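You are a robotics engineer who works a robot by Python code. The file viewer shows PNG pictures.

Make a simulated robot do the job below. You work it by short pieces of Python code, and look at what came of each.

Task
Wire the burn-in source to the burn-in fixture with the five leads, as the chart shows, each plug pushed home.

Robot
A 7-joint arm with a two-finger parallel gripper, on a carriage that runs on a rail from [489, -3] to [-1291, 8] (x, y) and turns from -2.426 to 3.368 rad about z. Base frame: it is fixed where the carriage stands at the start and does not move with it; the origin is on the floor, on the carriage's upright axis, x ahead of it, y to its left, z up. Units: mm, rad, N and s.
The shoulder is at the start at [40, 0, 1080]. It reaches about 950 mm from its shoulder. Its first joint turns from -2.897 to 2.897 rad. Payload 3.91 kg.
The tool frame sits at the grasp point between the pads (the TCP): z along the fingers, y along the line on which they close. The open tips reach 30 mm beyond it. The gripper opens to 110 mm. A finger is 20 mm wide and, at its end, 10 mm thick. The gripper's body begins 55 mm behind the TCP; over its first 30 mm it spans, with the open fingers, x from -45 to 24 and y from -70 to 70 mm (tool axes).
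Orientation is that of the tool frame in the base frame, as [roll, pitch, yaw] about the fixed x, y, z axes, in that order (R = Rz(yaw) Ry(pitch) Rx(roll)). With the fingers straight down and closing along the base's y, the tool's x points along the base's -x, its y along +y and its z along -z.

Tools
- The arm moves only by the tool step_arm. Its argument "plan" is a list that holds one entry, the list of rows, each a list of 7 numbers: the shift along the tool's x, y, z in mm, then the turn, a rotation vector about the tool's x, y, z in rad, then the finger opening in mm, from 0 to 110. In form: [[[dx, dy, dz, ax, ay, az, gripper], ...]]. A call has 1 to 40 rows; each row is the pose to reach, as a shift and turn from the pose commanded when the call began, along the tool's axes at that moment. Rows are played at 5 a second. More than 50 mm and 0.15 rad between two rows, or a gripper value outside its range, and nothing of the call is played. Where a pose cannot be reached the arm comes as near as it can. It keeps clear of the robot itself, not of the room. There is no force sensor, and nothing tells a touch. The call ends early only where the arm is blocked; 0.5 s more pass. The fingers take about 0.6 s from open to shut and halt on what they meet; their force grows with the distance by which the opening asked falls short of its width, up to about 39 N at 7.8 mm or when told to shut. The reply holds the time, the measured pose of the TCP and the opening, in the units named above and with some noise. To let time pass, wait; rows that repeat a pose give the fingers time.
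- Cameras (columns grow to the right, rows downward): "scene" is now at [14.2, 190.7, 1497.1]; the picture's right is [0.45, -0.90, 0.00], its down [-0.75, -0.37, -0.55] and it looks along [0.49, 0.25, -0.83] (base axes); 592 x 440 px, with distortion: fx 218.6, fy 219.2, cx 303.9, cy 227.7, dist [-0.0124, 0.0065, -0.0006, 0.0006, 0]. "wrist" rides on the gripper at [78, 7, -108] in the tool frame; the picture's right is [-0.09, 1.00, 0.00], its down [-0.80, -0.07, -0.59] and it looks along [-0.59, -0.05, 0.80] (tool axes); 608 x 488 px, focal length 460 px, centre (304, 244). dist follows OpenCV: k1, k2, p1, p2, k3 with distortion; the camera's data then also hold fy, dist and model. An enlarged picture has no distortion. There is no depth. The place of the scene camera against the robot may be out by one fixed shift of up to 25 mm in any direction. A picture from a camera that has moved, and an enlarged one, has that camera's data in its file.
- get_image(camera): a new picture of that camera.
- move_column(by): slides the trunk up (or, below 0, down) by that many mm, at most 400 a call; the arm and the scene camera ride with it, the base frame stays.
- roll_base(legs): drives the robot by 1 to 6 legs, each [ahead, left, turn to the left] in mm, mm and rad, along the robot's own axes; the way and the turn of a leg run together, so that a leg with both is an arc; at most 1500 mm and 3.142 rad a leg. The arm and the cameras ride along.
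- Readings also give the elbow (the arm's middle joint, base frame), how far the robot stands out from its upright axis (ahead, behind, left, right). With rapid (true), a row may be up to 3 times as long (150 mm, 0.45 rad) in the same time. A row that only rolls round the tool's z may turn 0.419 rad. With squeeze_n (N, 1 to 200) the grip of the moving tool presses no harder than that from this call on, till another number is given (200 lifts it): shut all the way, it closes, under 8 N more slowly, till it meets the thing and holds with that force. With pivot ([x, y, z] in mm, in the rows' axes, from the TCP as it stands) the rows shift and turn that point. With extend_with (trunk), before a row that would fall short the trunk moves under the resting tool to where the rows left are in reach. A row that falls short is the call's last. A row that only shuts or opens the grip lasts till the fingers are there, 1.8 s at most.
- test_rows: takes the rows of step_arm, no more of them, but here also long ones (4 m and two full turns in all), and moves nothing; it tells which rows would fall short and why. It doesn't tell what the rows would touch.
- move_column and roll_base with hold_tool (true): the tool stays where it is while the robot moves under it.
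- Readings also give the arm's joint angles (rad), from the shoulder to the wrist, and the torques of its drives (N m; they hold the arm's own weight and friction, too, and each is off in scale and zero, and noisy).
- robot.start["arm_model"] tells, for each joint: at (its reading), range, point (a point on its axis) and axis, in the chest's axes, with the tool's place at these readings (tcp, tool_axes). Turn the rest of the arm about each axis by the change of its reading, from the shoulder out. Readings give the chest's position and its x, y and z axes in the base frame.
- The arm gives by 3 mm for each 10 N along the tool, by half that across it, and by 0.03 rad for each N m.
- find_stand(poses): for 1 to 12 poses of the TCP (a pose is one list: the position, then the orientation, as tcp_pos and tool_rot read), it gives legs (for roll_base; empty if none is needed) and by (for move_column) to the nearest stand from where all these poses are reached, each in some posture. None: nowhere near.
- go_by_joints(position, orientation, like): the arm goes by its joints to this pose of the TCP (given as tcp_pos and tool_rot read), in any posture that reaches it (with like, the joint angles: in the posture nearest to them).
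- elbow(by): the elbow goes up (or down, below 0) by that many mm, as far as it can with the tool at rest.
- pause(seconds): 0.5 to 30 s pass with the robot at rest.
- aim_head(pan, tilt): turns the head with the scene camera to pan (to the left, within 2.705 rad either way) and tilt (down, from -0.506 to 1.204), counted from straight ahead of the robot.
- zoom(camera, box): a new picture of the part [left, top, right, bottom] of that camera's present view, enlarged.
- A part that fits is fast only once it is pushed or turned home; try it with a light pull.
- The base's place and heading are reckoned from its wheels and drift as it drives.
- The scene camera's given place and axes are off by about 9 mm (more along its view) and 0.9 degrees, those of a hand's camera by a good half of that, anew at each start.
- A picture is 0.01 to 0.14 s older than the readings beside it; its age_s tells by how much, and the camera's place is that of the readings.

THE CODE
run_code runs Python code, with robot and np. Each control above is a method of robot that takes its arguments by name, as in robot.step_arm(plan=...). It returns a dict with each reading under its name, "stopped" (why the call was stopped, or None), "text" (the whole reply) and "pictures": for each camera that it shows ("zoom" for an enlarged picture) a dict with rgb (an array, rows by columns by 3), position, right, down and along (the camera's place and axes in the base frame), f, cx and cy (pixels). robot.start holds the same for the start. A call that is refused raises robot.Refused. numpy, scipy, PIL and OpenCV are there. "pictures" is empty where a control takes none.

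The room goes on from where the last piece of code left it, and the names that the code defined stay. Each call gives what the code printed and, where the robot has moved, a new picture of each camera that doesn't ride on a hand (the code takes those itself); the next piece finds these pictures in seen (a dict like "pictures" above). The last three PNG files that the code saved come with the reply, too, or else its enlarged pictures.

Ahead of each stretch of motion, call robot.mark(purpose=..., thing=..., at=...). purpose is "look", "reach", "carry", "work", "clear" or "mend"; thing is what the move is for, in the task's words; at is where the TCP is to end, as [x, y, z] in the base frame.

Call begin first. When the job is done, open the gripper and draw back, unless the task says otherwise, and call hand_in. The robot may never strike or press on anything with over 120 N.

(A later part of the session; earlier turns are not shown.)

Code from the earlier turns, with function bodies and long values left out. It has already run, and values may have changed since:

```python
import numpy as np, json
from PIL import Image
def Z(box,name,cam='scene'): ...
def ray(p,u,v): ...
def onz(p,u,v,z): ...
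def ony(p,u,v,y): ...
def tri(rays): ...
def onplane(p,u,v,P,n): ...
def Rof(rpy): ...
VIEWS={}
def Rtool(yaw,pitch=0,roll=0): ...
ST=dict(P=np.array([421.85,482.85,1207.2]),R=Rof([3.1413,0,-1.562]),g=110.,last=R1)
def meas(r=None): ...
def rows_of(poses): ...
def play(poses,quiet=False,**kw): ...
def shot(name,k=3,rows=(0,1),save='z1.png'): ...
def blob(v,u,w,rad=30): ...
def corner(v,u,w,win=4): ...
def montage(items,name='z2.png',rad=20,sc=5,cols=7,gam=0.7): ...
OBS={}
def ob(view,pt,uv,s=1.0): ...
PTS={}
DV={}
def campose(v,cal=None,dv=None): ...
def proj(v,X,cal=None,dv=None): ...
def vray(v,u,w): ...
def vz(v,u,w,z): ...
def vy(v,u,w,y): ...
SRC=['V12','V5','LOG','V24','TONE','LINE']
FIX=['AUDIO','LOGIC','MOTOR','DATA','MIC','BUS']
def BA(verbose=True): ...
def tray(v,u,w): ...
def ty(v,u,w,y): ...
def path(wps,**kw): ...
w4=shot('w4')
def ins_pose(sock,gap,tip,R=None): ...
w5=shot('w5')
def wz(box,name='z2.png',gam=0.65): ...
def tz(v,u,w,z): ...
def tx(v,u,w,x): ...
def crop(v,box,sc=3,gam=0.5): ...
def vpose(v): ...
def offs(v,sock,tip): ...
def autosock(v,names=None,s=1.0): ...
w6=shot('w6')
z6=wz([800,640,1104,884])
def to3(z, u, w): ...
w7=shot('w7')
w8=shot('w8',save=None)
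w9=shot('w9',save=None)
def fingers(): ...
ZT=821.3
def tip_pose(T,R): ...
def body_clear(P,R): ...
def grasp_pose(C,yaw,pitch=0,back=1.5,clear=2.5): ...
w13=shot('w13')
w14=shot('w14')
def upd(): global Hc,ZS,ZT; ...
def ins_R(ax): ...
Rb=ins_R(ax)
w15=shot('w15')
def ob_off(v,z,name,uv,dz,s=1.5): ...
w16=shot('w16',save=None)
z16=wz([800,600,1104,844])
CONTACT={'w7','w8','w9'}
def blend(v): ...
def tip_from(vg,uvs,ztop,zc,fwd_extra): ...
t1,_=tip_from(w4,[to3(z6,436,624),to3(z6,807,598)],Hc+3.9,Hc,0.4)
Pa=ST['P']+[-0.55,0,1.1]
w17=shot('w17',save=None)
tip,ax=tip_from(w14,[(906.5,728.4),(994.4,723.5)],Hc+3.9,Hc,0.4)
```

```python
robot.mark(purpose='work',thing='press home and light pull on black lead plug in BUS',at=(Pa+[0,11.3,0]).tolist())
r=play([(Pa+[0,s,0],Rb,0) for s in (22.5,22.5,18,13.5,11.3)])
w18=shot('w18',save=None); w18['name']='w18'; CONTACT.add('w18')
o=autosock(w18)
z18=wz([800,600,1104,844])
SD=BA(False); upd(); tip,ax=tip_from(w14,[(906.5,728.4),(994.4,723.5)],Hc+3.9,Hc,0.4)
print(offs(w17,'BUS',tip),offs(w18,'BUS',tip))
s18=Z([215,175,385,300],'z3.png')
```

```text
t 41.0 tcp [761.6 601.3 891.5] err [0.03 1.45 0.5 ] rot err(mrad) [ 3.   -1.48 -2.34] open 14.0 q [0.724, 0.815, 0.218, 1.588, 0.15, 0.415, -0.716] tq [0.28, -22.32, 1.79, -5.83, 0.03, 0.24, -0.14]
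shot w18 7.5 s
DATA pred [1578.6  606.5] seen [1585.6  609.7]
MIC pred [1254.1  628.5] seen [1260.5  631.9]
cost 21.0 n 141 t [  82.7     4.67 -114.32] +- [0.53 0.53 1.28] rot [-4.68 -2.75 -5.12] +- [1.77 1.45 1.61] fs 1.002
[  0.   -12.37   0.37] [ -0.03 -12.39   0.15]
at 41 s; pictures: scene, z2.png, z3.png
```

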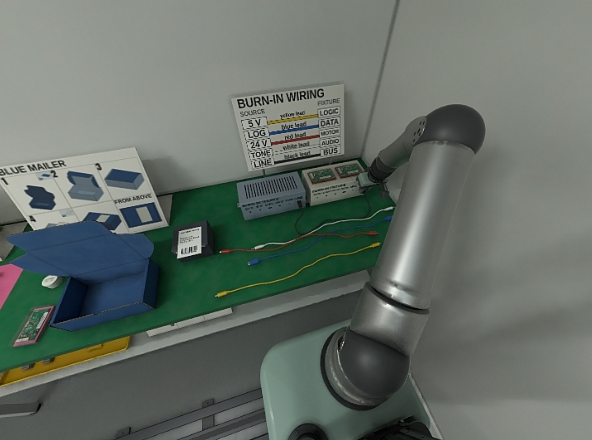

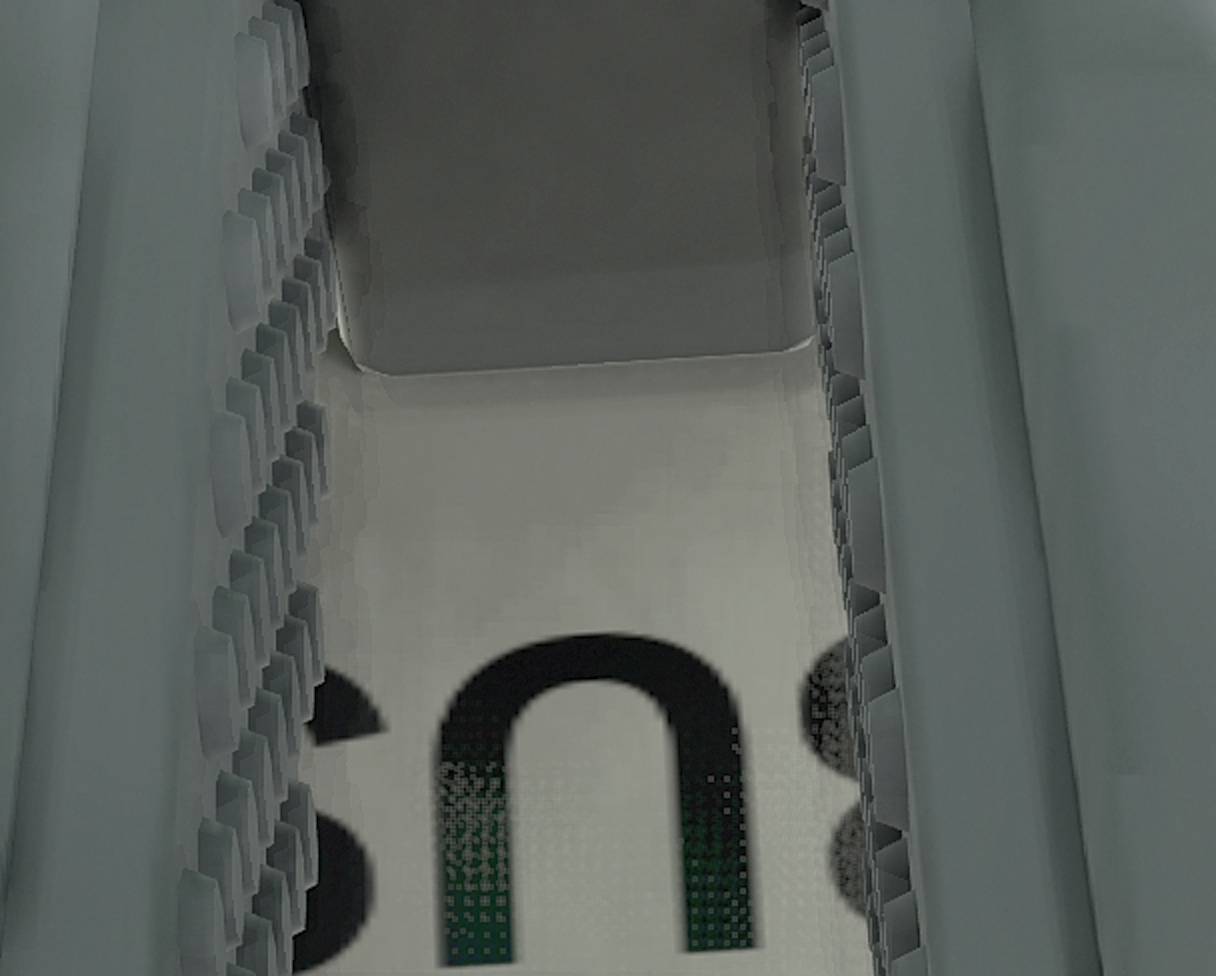

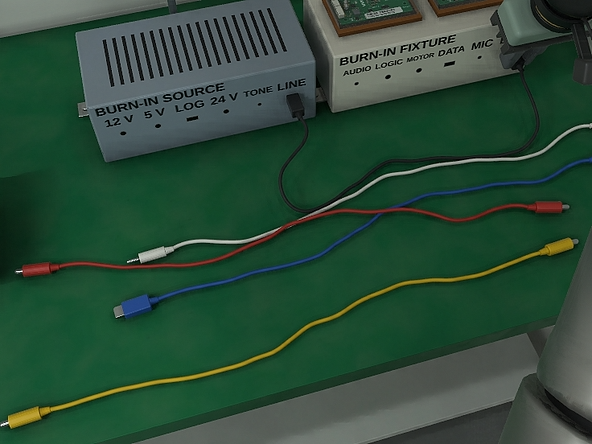

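```python
robot.mark(purpose='clear',thing='black lead plug in BUS',at=(Pa+[0,0,35]).tolist())
r=play([(Pa+[0,12.8,0],Rb,30),(Pa+[0,12.8,0],Rb,30)],quiet=True)
Pg,Rg=grasp_pose([848.2,515.7],2.3,12,clear=1.8); print(Pg,body_clear(Pg,Rg))
robot.mark(purpose='reach',thing='white lead, fixture-end plug',at=Pg.tolist())
ps=path([(Pa+[0,2,26],Rb,30),([790,550,925],Rtool(50,18),30),(Pg+[-4,0,34],Rg,30)],step=28)
print([body_clear(P,R) for P,R,g in ps]); print(robot.test_rows(plan=[rows_of(ps+[(Pg,Rg,30)])])['text'])
r=play(ps); print(r['elbow'])
_shot2=shot
def shot(name,contact=False,**kw):
    v=_shot2(name,**kw); v['name']=name
    if contact: CONTACT.add(name)
    blend(v); return v
w19=shot('w19')
```

```text
[839.93 515.17 854.68] (np.float64(45.9), np.float64(875.3))
[(np.float64(51.1), np.float64(831.6)), (np.float64(70.6), np.float64(831.6)), (np.float64(73.3), np.float64(835.6)), (np.float64(74.9), np.float64(841.2)), (np.float64(75.6), np.float64(847.5)), (np.float64(75.7), np.float64(853.6)), (np.float64(75.2), np.float64(858.5)), (np.float64(74.6), np.float64(862.1)), (np.float64(72.9), np.float64(865.1)), (np.float64(69.7), np.float64(867.4)), (np.float64(65.4), np.float64(869.1)), (np.float64(60.6), np.float64(870.3)), (np.float64(55.5), np.float64(871.0)), (np.float64(51.4), np.float64(871.2)), (np.float64(50.4), np.float64(871.3))]
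every row is in reach
t 44.9 tcp [836.7 514.2 888.6] err [ 0.77 -0.97 -0.08] rot err(mrad) [ 1.43  3.5  -5.22] open 29.9 q [0.264, 0.887, -0.552, 1.539, 0.396, 0.703, 0.642] tq [-0.06, -22.86, -4.32, -7.36, -0.21, -0.25, -0.12]
[551.3, 334.6, 1295.4]
shot w19 7.1 s
at 45 s; pictures: scene, z1.png
```

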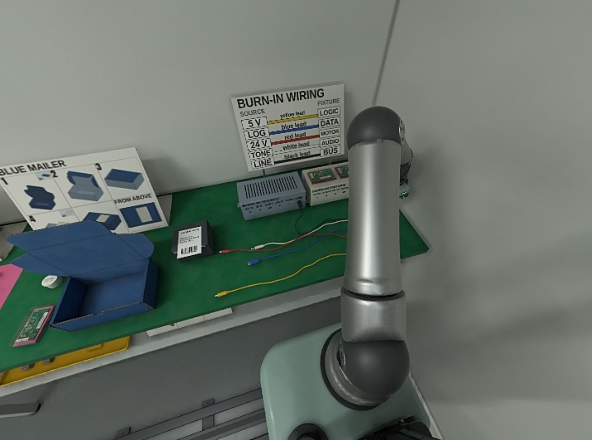

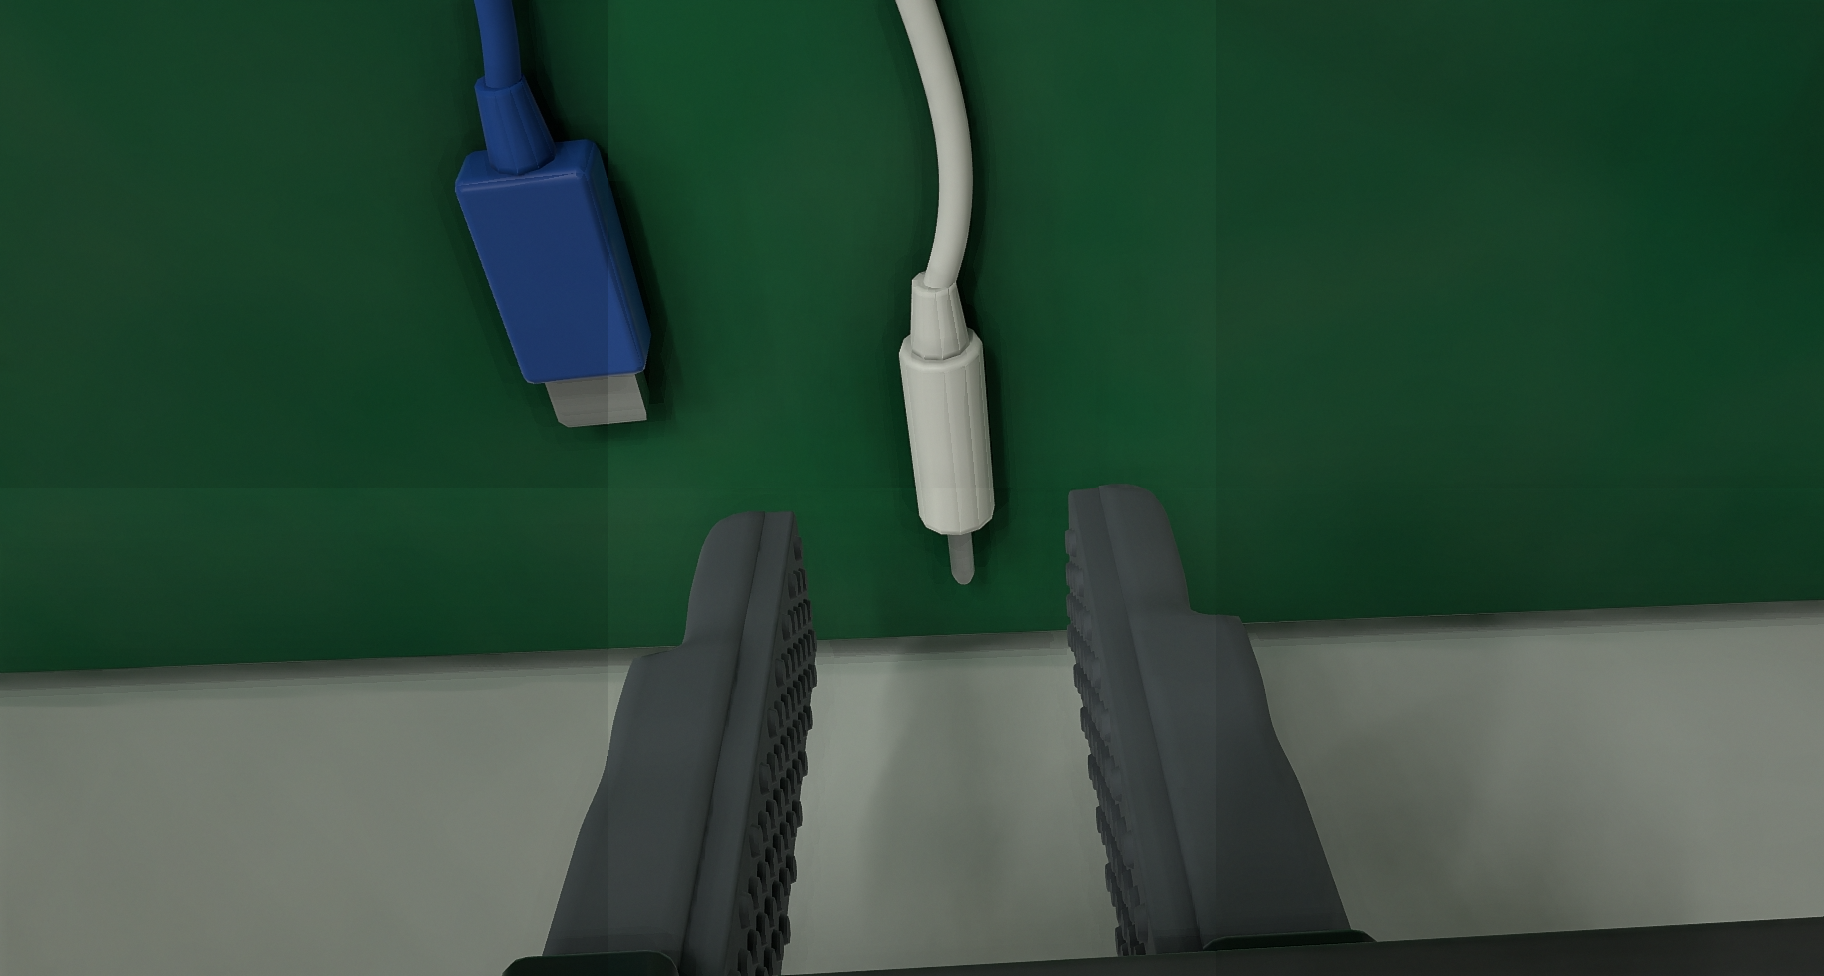

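```python
print(Hc,ZT)
for z in (ZT+5.3,):
    A,B,C_,D=[vz(w19,u,w,z) for u,w in ((899.5,350),(982.5,343),(994.5,510),(919.5,517))]
    print(A,B,C_,D,np.linalg.norm(A-B),np.linalg.norm(C_-D)); d=C_+D-A-B; print((A+B+C_+D)/4,np.degrees(np.arctan2(d[1],d[0])),np.linalg.norm(d)/2)
    print('tip',vz(w19,963,575,z))
print('stereo tip',tri([vray(w19,963,575),vray(w13,128,578),vray(w14,80,723)]))
print('stereo rear',tri([vray(w19,941,347),vray(w13,242,439),vray(w14,174,590)]))
C=[vz(w19,u,w,ZT+9) for u,w in ((458,187),(582,174),(644,370),(526,381))]; d=C[2]+C[3]-C[0]-C[1]
print('blue',*C,np.mean(C,0),np.degrees(np.arctan2(d[1],d[0])))
z19=wz([790,300,1130,600])
```

```text
827.7847941047919 821.8847941047919
[833.29 511.18 827.18] [832.88 521.94 827.18] [860.54 523.36 827.18] [861.18 512.52 827.18] 10.770184768878483 10.86666667083074
[846.97 517.25 827.18] 2.845341085553781 27.804007947715647
tip [872.77 518.56 827.18]
stereo tip (array([874.47, 518.35, 825.6 ]), [0.32, 0.4, 0.09])
stereo rear (array([834.18, 516.35, 825.82]), [0.25, 0.35, 0.18])
blue [806.58 462.06 830.88] [805.84 476.52 830.88] [831.94 478.53 830.88] [832.69 463.12 830.88] [819.26 470.06 830.88] 3.3677601148591294
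at 45 s; pictures: z2.png
```

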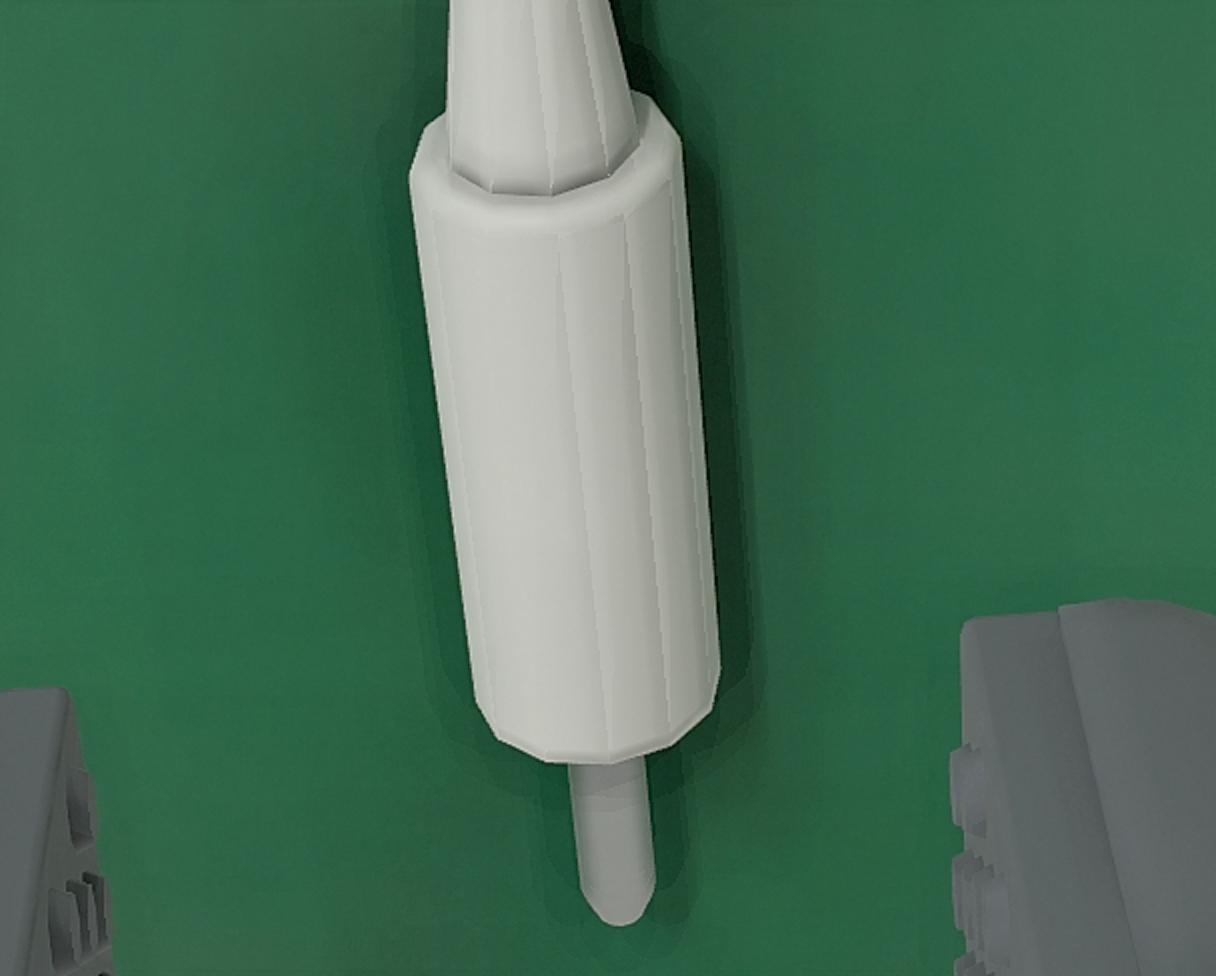

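```python
def upd():
    global ZS,ZT,Hc
    ZS=np.mean([PTS[n][2] for n in SRC+FIX]); ZT=ZS-44.9; Hc=ZS-38.3
upd(); print(ZS,ZT); TIP=29.5
Pg,Rg=grasp_pose([847.7,517.2],2.9,12,clear=1.7,back=1.0); Pg=Pg-[0.45,0,0]; print(Pg,body_clear(Pg,Rg))
robot.mark(purpose='reach',thing='white lead, fixture-end plug',at=Pg.tolist())
r=play(path([(Pg+[-0.5,0,12],Rg,30),(Pg,Rg,30)],step=15)+[(Pg,Rg,0)])
w20=shot('w20')
z20=wz([790,560,1094,804])
```

```text
865.9872891264889 821.0872891264889
[839.55 516.61 853.49] (np.float64(44.7), np.float64(875.6))
t 46.7 tcp [840.8 516.8 852.5] err [ 1.25  0.19 -0.99] rot err(mrad) [-0.79  4.41 -6.14] open 9.4 q [0.291, 0.953, -0.517, 1.52, 0.415, 0.651, 0.627] tq [0.24, -23.88, -4.42, -7.03, -0.16, -0.24, -0.08]
shot w20 7.9 s
at 47 s; pictures: scene, z1.png, z2.png
```

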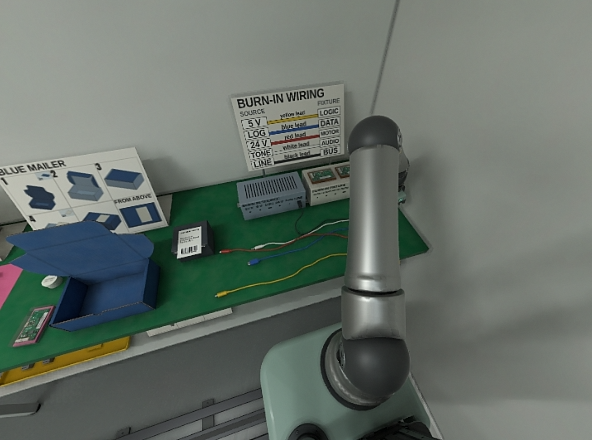

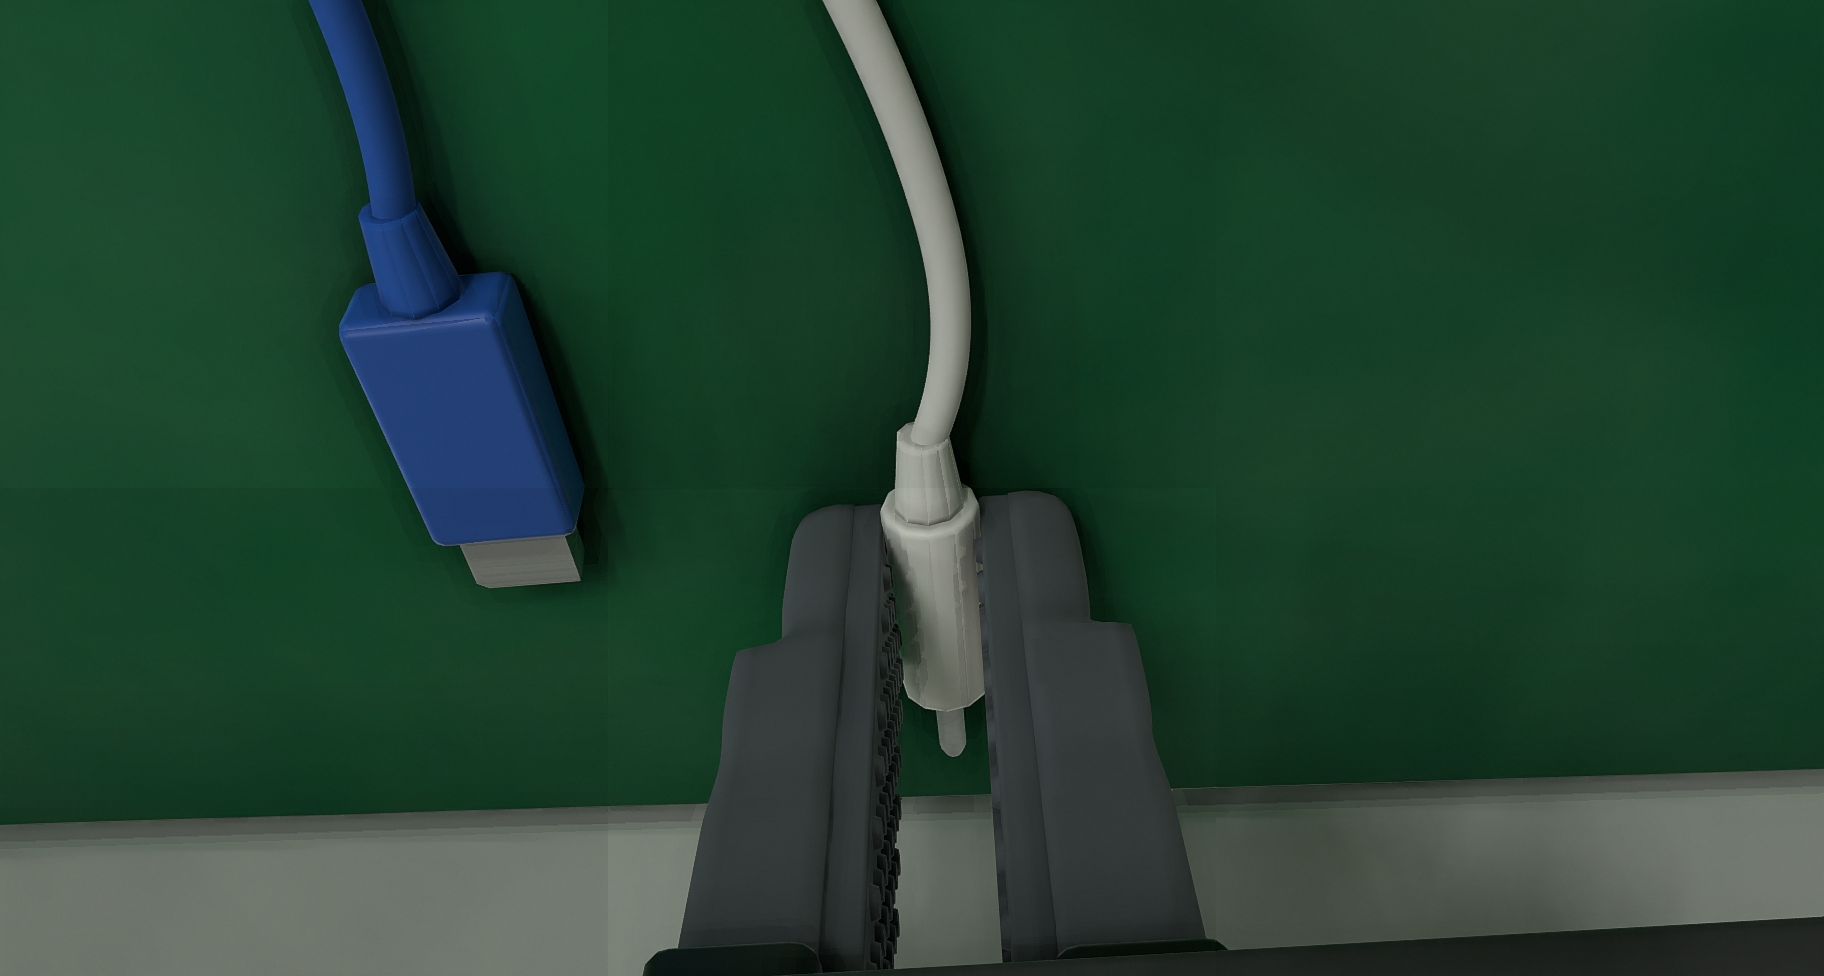

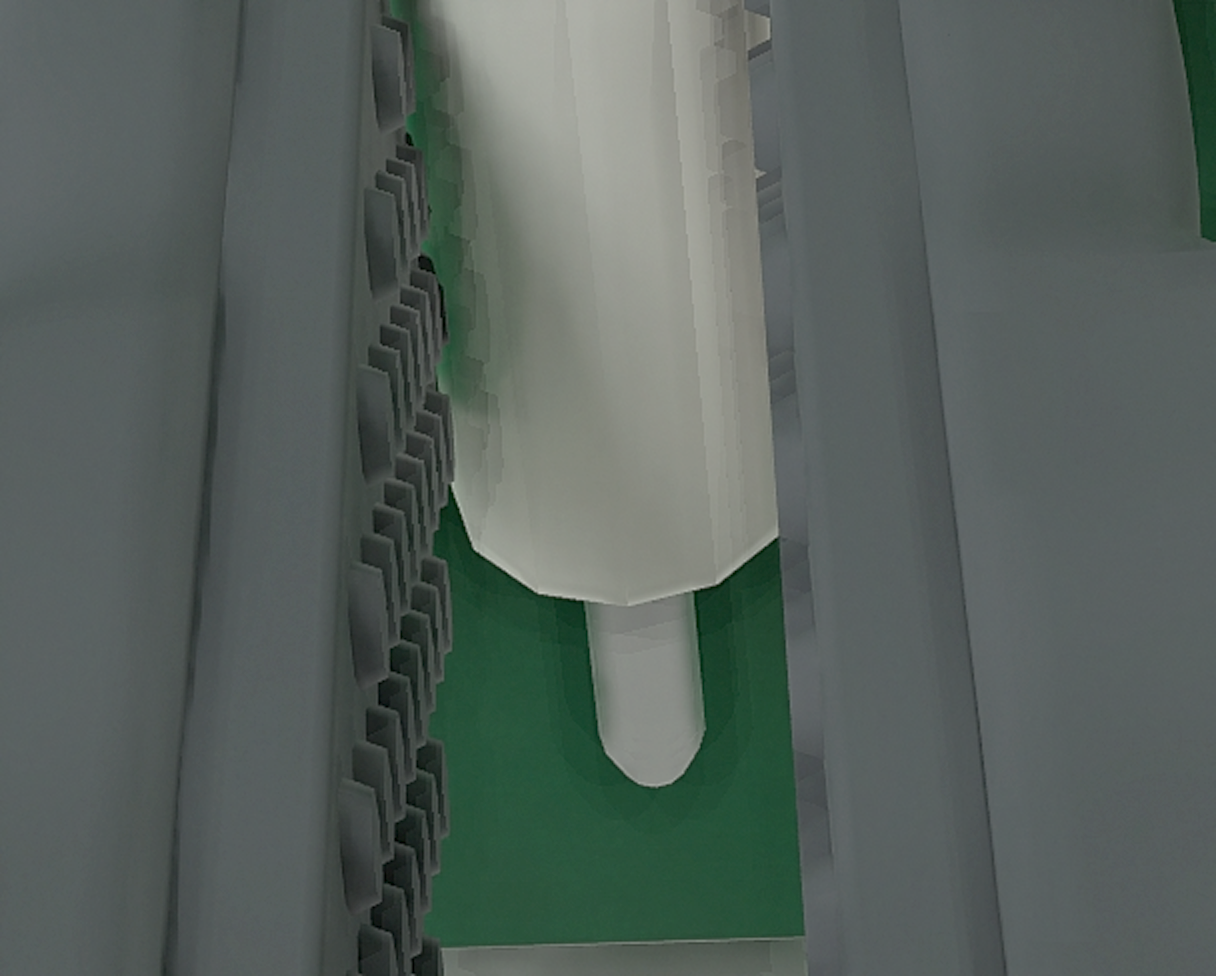

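```python
ob('w19','bR1',(646,419),2); ob('w20','bR1',(581,581),2)
ob('w19','bR2',(569,427),2); ob('w20','bR2',(490,588),2)
ob('w19','bR3',(577,175),2); ob('w20','bR3',(487,319),2)
ob('w19','wR',to3(z19,620,905),1.5); ob('w13','wR',(126,581),2.5); ob('w14','wR',(79,727),2.5)
SD=BA(False); upd()
for p in ('bR1','bR2','bR3','wR'): print(p,PTS[p],SD[p])
print(ZS,ZT,tri([vray(z19,620,905),vray(z20,654,764)]))
tip,ax=tip_from(w20,[to3(z20,654,764)],ZT+5.3,ZT+5.3,0); print(tip,ax,vz(z20,654,764,ZT+5.3))
print('rear',vz(w20,930,509,ZT+5.3),'front',vz(z20,618,480,ZT+5.3))
```

```text
cost 21.8 n 147 t [  82.63    4.72 -114.1 ] +- [0.51 0.53 1.15] rot [-4.64 -2.58 -5.46] +- [1.76 1.39 1.46] fs 1.002
bR1 [837.23 477.94 833.98] [3.36 1.41 4.34]
bR2 [838.11 467.61 833.61] [3.31 1.69 4.25]
bR3 [803.42 477.12 836.15] [2.69 1.66 5.06]
wR [874.37 518.44 826.14] [1.4  0.67 1.37]
865.7685789572497 820.8685789572497 (array([864.84, 518.27, 836.63]), [0.01, 0.01])
[-30.38  -0.06  33.53] [-0.98  0.    0.2 ] [876.96 518.4  826.17]
rear [835.39 516.47 826.17] front [863.12 517.49 826.17]
at 47 s; pictures: none, as the robot has not moved
```

```python
for p,z in (('bR1',827),('bR2',827),('bR3',829.5)):
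    print(p,vz(w19,*OBS[('w19',p)][:2],z),vz(w20,*OBS[('w20',p)][:2],z))
print('edge',vz(w19,900,637,ZT),vz(w20,950,796,ZT),vz(w19,1700,604,ZT),vz(w20,1700,772,ZT),vz(w13,300,689,ZT),vz(w14,300,815,ZT))
print(DV['w19'],DV['w20'])
print('white tip',vz(z19,620,905,826.2),vz(z20,654,764,826.2))
Image.fromarray(np.hstack([crop(w19,(850,250,1050,610),gam=1),crop(w20,(850,410,1050,770),gam=1)])).save('z1.png')
```

```text
bR1 [842.14 476.19 827.  ] [843.43 475.54 827.  ]
bR2 [842.82 465.54 827.  ] [843.99 464.71 827.  ]
bR3 [806.64 475.38 829.5 ] [807.42 474.74 829.5 ]
edge [891.38 507.86 820.87] [893.06 517.78 820.87] [891.94 637.35 820.87] [893.3  625.77 820.87] [892.03 553.14 820.87] [890.81 555.34 820.87]
[-0.01 -0.27  0.06 -0.15 -0.03 -0.1 ] [ 0.1   0.16  0.02  0.02 -0.02  0.05]
white tip [874.28 518.46 826.2 ] [876.92 518.4  826.2 ]
at 47 s; pictures: z1.png
```

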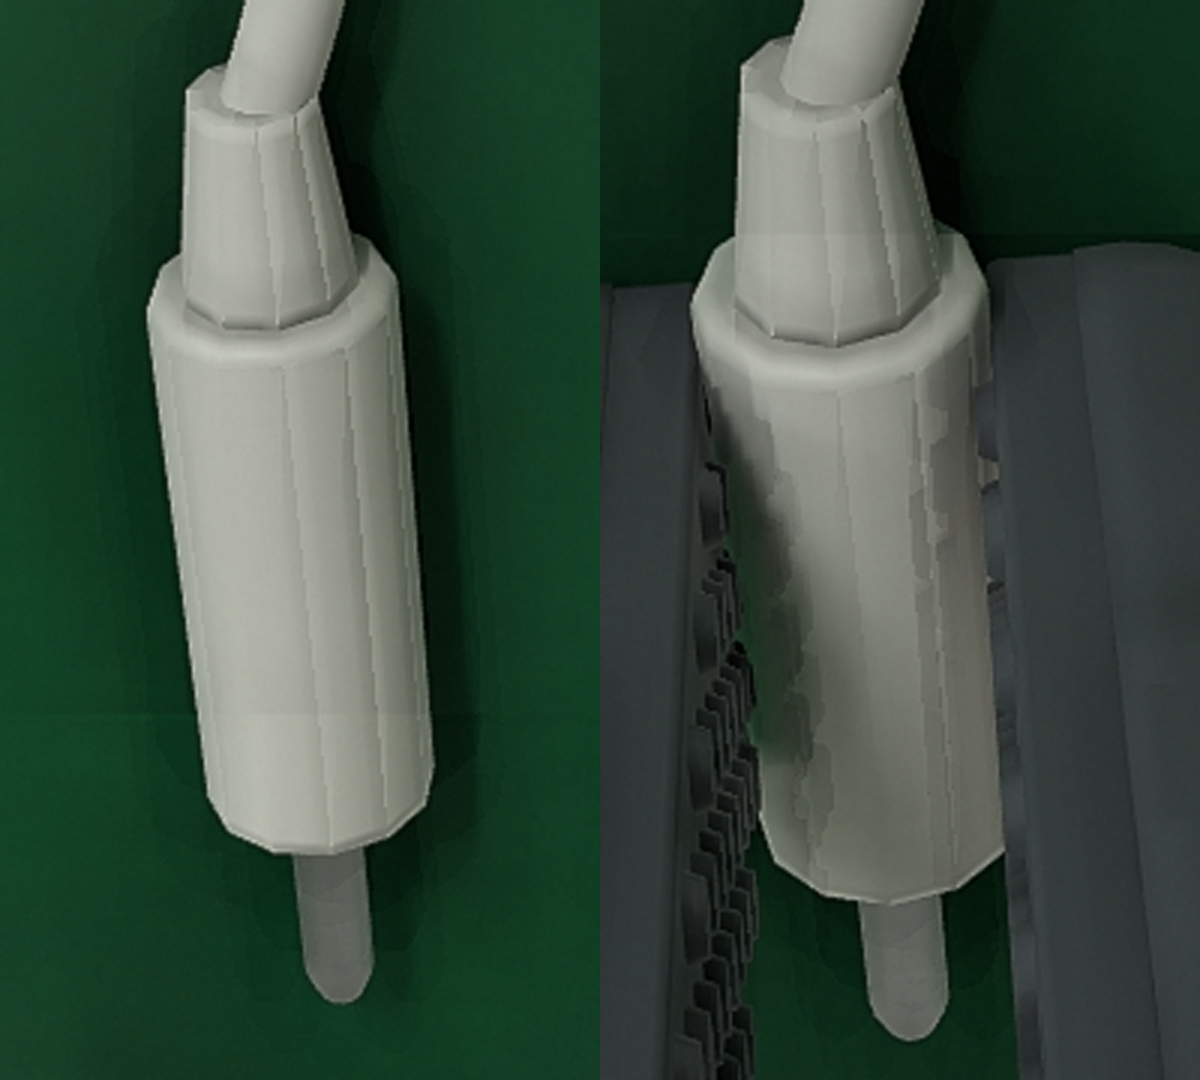

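```python
for k in [k for k in OBS if k[1] in('bR1','bR2','bR3')]: del OBS[k]
def tipw(): return tip_from(w20,[to3(z20,654,764)],ZT+5.7,ZT+5.7,0)
tip,ax=tipw(); Rb=ins_R(ax); print(tip,Rb@ax)
BIAS=np.array([0.45,0,-0.5])
Pt=ins_pose(PTS['AUDIO'],4,tip,Rb)-BIAS; print(Pt)
robot.mark(purpose='carry',thing='white lead plug to fixture AUDIO',at=(Pt+[0,18,0]).tolist())
ps=path([(ST['P']+[-6,1,30],Rtool(6,12),0),([785,528,930],Rtool(45,12),0),([690,552,938],Rtool(85,12),0),([600,570,920],Rtool(92,12),0),(Pt+[2,-11,2],Rb,0),(Pt,Rb,0)],step=28)
print(len(ps),max(body_clear(P,R)[1] for P,R,g in ps),min(body_clear(P,R)[0] for P,R,g in ps),robot.test_rows(plan=[rows_of(ps)])['text'])
r=play(ps)
w21=shot('w21'); o=autosock(w21)
z21=wz([790,600,1094,844])
```

```text
[-30.01  -0.04  33.05] [0. 1. 0.]
[562.32 588.63 892.51]
20 875.3 40.2 every row is in reach
t 51.3 tcp [564.8 587.6 893. ] err [ 2.48 -1.03  0.49] rot err(mrad) [ 3.98  0.56 -4.59] open 9.4 q [0.195, 0.677, -0.028, 1.799, 0.134, 0.466, -0.314] tq [0.5, -21.77, 0.03, -6.97, 0.04, -0.36, -0.16]
shot w21 8.1 s
LINE pred [1561.8  728.8] seen [1532.4  719. ]
MOTOR pred [391.7 806. ] seen [389.5 807.8]
DATA pred [115.9 824.3] seen [113.2 826.2]
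at 51 s; pictures: scene, z1.png, z2.png
```

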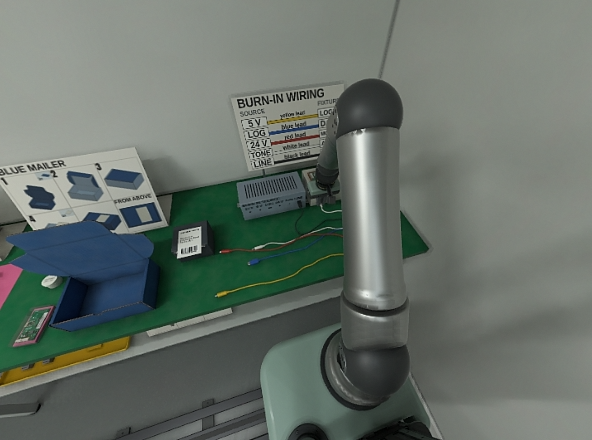

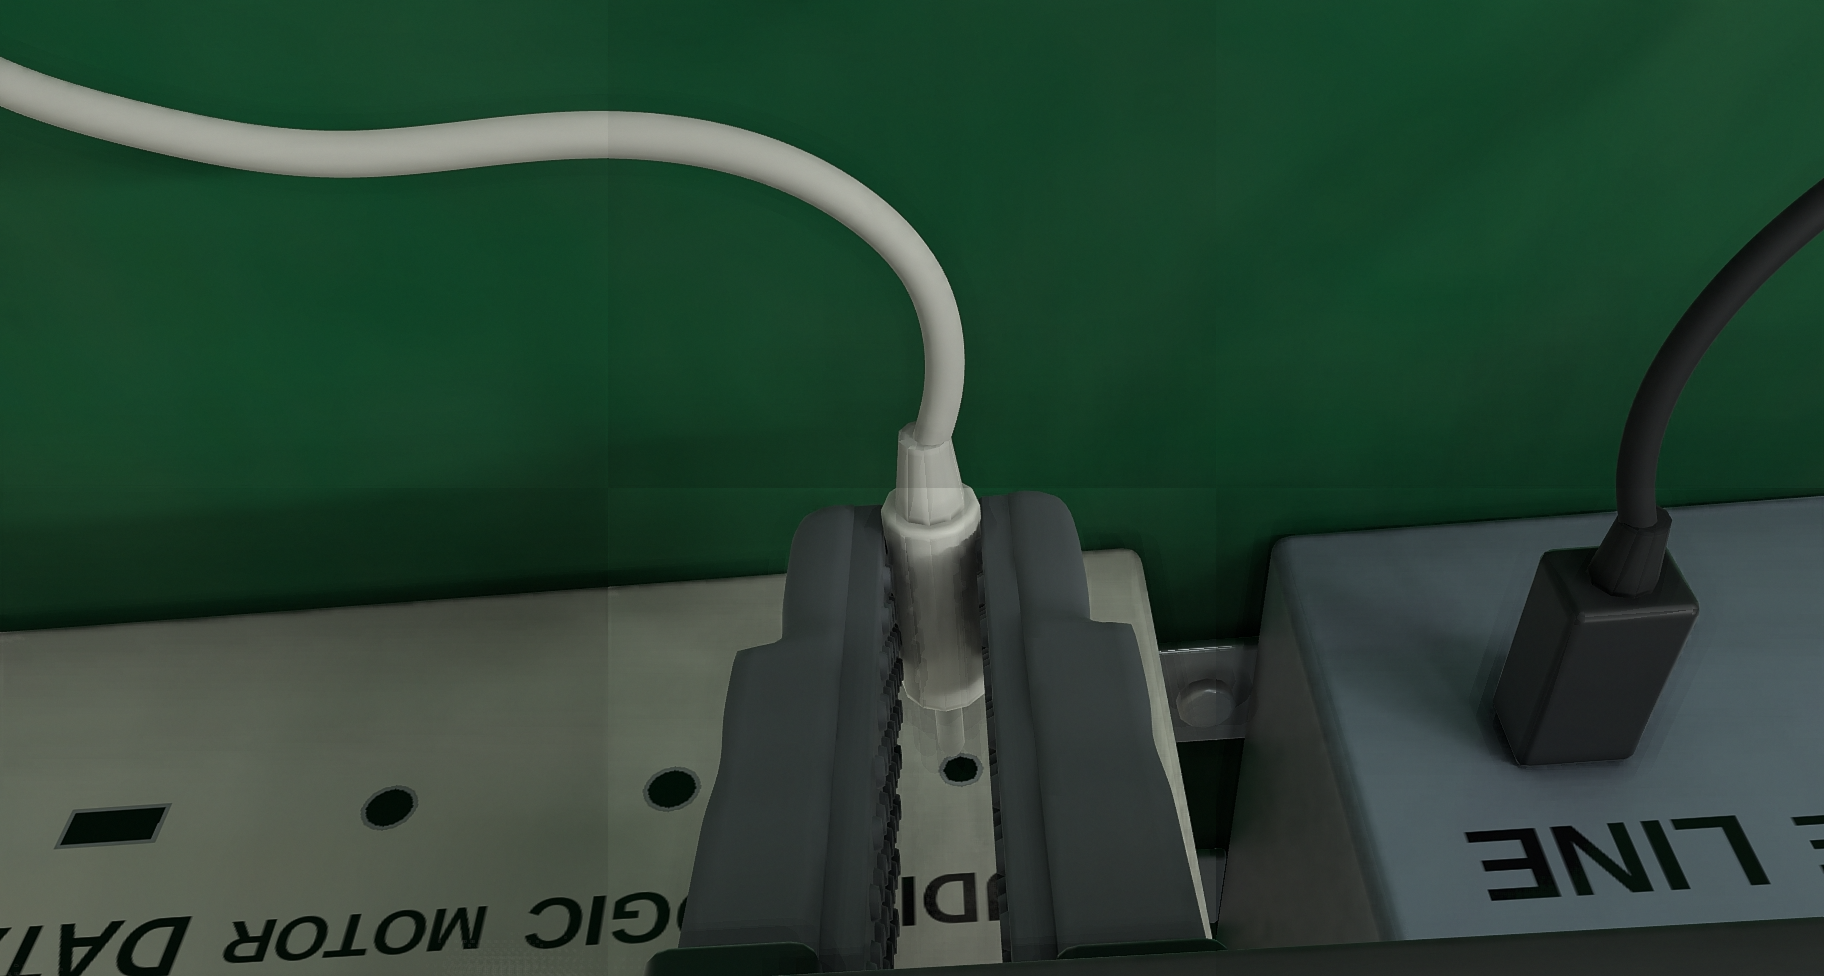

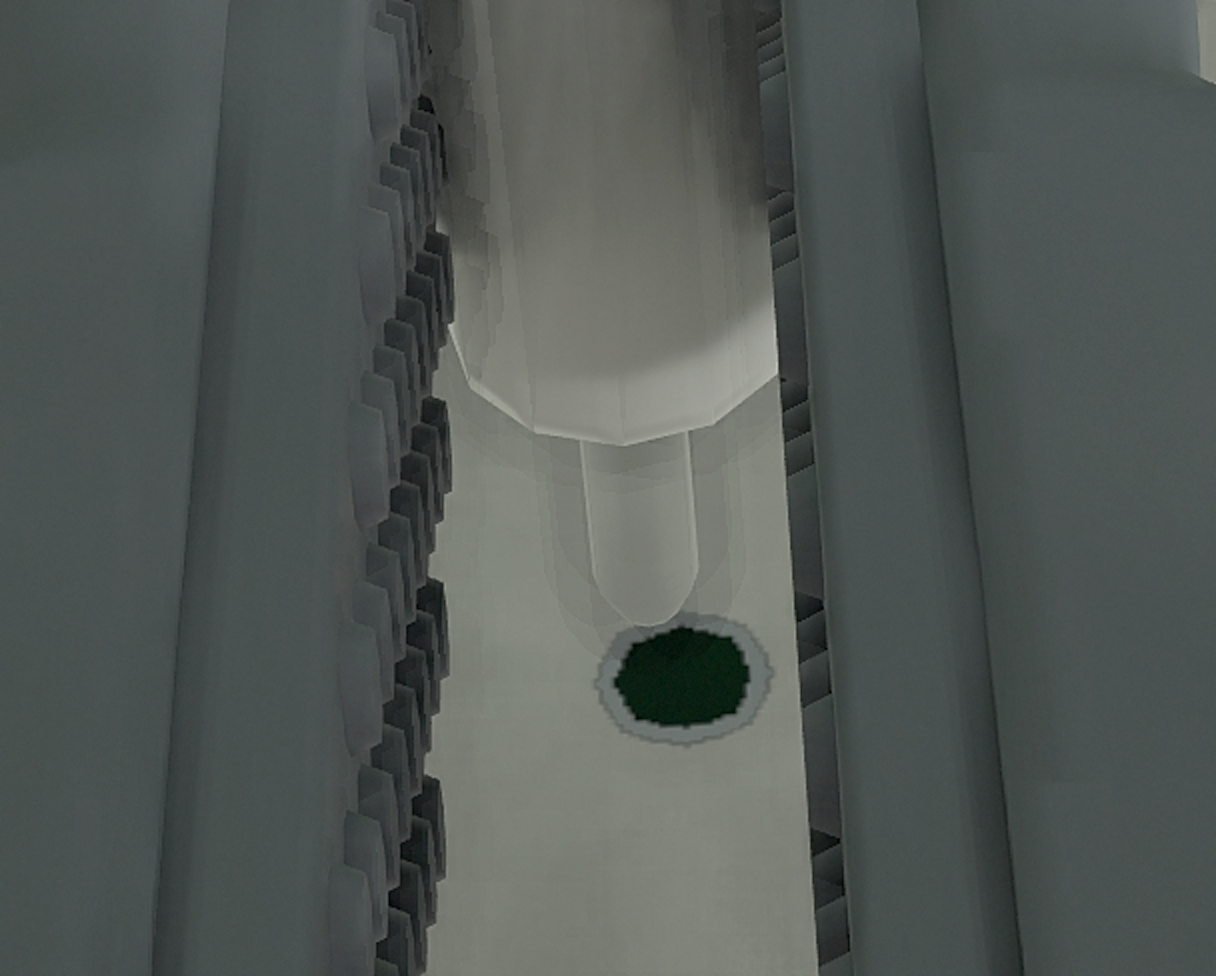

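```python
USED={'LINE','BUS'}
_auto=autosock
def autosock(v,extra=()):
    o=[]
    for n in SRC+FIX:
        if n in USED: continue
        u,w=proj(v,PTS[n])
        if 60<u<1764 and 40<w<945-(u-800)*0.055 and (not 655<u<1215 or n in extra): o+=_auto(v,[n])
    return o
ob('w21','LOGIC',blob(w21,671,789,70)); ob('w21','AUDIO',to3(z21,683.5,678))
SD=BA(False); upd()
def retip(tip,z,u,w):
    o,d=tray(z,u,w); return o+d*np.dot(tip-o,d)
tip,ax=tipw(); tip=retip(tip,z21,648,603); print(tip,offs(w21,'AUDIO',tip),DV['w21'],[k for k in OBS if k[0]=='w21'])
print('socket dia',np.linalg.norm(vy(z21,615,682,PTS['AUDIO'][1])-vy(z21,750,675,PTS['AUDIO'][1])))
```

```text
cost 22.0 n 152 t [  82.65    4.7  -113.94] +- [0.51 0.52 1.14] rot [-4.67 -2.44 -5.45] +- [1.76 1.36 1.43] fs 1.002
[-29.91  -0.23  33.19] [-0.92  4.4  -0.27] [-0.21 -0.02 -0.22 -0.1   0.37  0.05] [('w21', 'MOTOR'), ('w21', 'DATA'), ('w21', 'LOGIC'), ('w21', 'AUDIO')]
socket dia 4.609902320581015
at 51 s; pictures: none, as the robot has not moved
```

```python
d=offs(w21,'AUDIO',tip)
r=play(path([(ST['P']+d-[0,0.8,0],Rb,0)],step=10))
w22=shot('w22',save=None); o=autosock(w22)
z22=wz([790,600,1094,844])
SD=BA(False); upd(); tip,ax=tipw(); tip=retip(tip,z21,648,603); print(offs(w22,'AUDIO',tip),proj(z22,PTS['AUDIO']))
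```

```text
t 52.1 tcp [562.2 591.  891.4] err [ 0.8  -1.22 -0.84] rot err(mrad) [ 2.98  0.56 -4.59] open 9.4 q [0.19, 0.684, -0.03, 1.785, 0.133, 0.471, -0.309] tq [0.35, -21.62, -0.42, -7.0, -0.03, -0.31, -0.14]
shot w22 6.5 s
MOTOR pred [369.2 796. ] seen [368.2 799. ]
DATA pred [ 89.2 814.7] seen [ 87.3 817.8]
cost 22.4 n 156 t [  82.67    4.66 -113.94] +- [0.51 0.52 1.13] rot [-4.69 -2.37 -5.31] +- [1.76 1.34 1.41] fs 1.0019
[0.56 1.03 0.68] [634.04 639.44]
at 52 s; pictures: scene, z2.png
```

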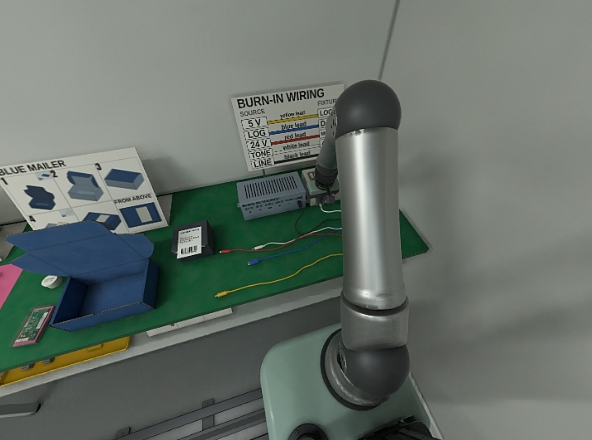

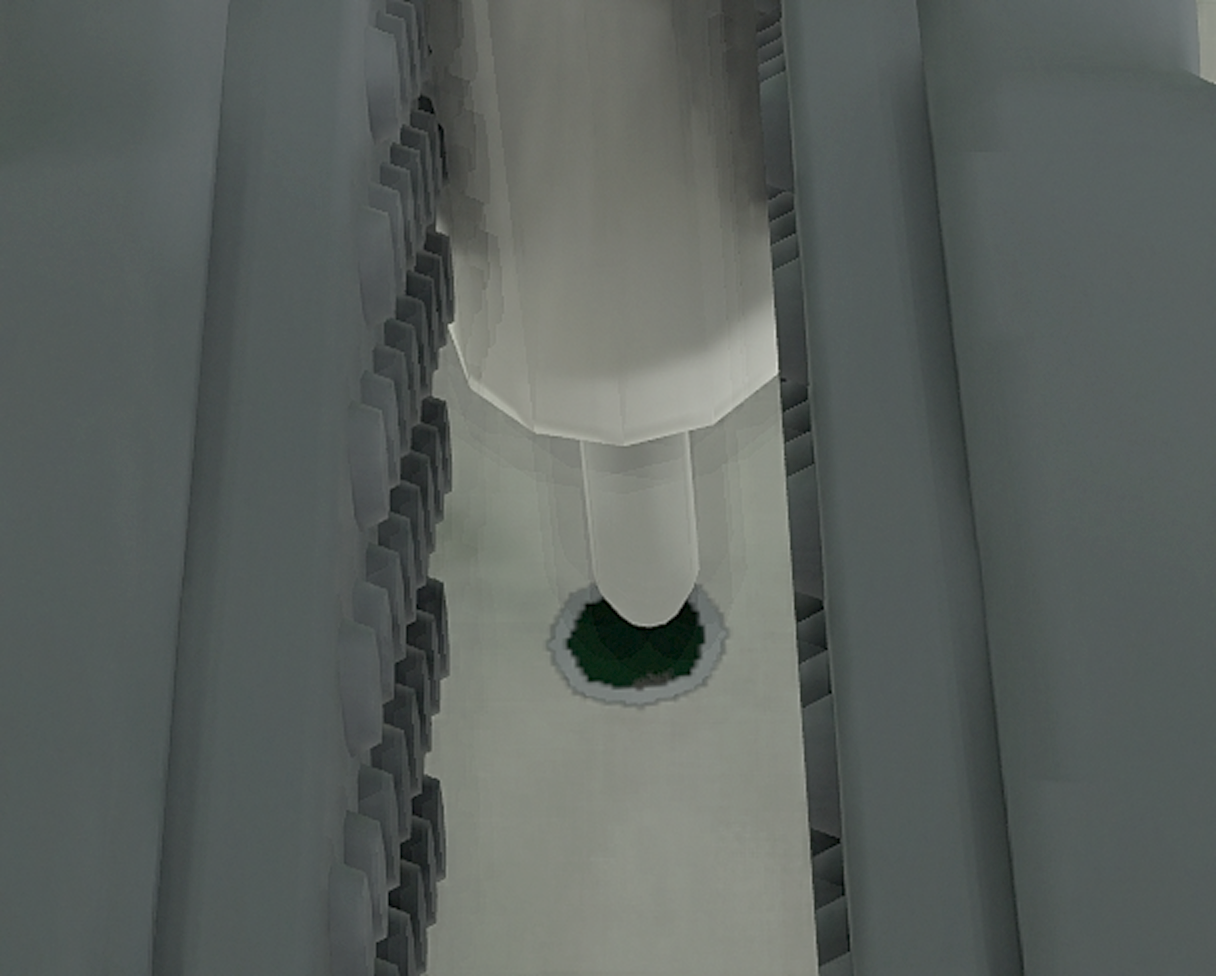

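```python
def tq6(r=None): return (r or ST['last'])['joint torques'][5]
def push(Pa,R,travel,over=8.0,enter=5.0):
    t0=tq6(); r=play([(Pa+[0,s,0],R,0) for s in (0.3,1.6,3.2,enter)])
    if tq6()-t0<-1.3: print('resistance at the mouth',tq6()-t0); return False
    n=int(np.ceil((travel+over-enter)/3.0))
    play([(Pa+[0,s,0],R,0) for s in np.linspace(enter,travel+over,n+1)[1:]]); print('dtq',tq6()-t0); return True
Pa=ST['P']+[0.45,0,0.3]
robot.mark(purpose='work',thing='white lead plug into fixture AUDIO',at=(Pa+[0,15.3,0]).tolist())
ok=push(Pa,Rb,15.3)
w23=shot('w23',contact=True); o=autosock(w23)
z23=wz([790,600,1094,844])
SD=BA(False); upd(); tip,ax=tipw(); tip=retip(tip,z21,648,603); print(offs(w23,'AUDIO',tip))
```

```text
t 53.2 tcp [562.8 595.2 892.5] err [ 0.95 -2.02 -0.04] rot err(mrad) [-2.    2.55 -5.19] open 9.4 q [0.19, 0.695, -0.031, 1.766, 0.131, 0.487, -0.307] tq [-0.08, -22.5, -0.38, -9.58, 0.01, -1.07, -0.04]
t 54.8 tcp [563.8 608.7 891.4] err [ 1.95 -6.82 -1.14] rot err(mrad) [-20.02  -0.48  -2.83] open 9.4 q [0.175, 0.726, -0.042, 1.698, 0.124, 0.539, -0.291] tq [-1.61, -25.66, 1.11, -16.59, 0.42, -4.57, -0.09]
dtq -4.260000000000001
shot w23 9.6 s
LOGIC pred [639.3 697.4] seen [630.4 697.8]
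MOTOR pred [332.  718.3] seen [322.5 718.5]
cost 24.7 n 160 t [  82.69    4.71 -113.76] +- [0.5  0.51 1.13] rot [-4.69 -2.46 -5.35] +- [1.76 1.34 1.4 ] fs 1.0019
[ -0.27 -15.64   1.53]
at 55 s; pictures: scene, z1.png, z2.png
```

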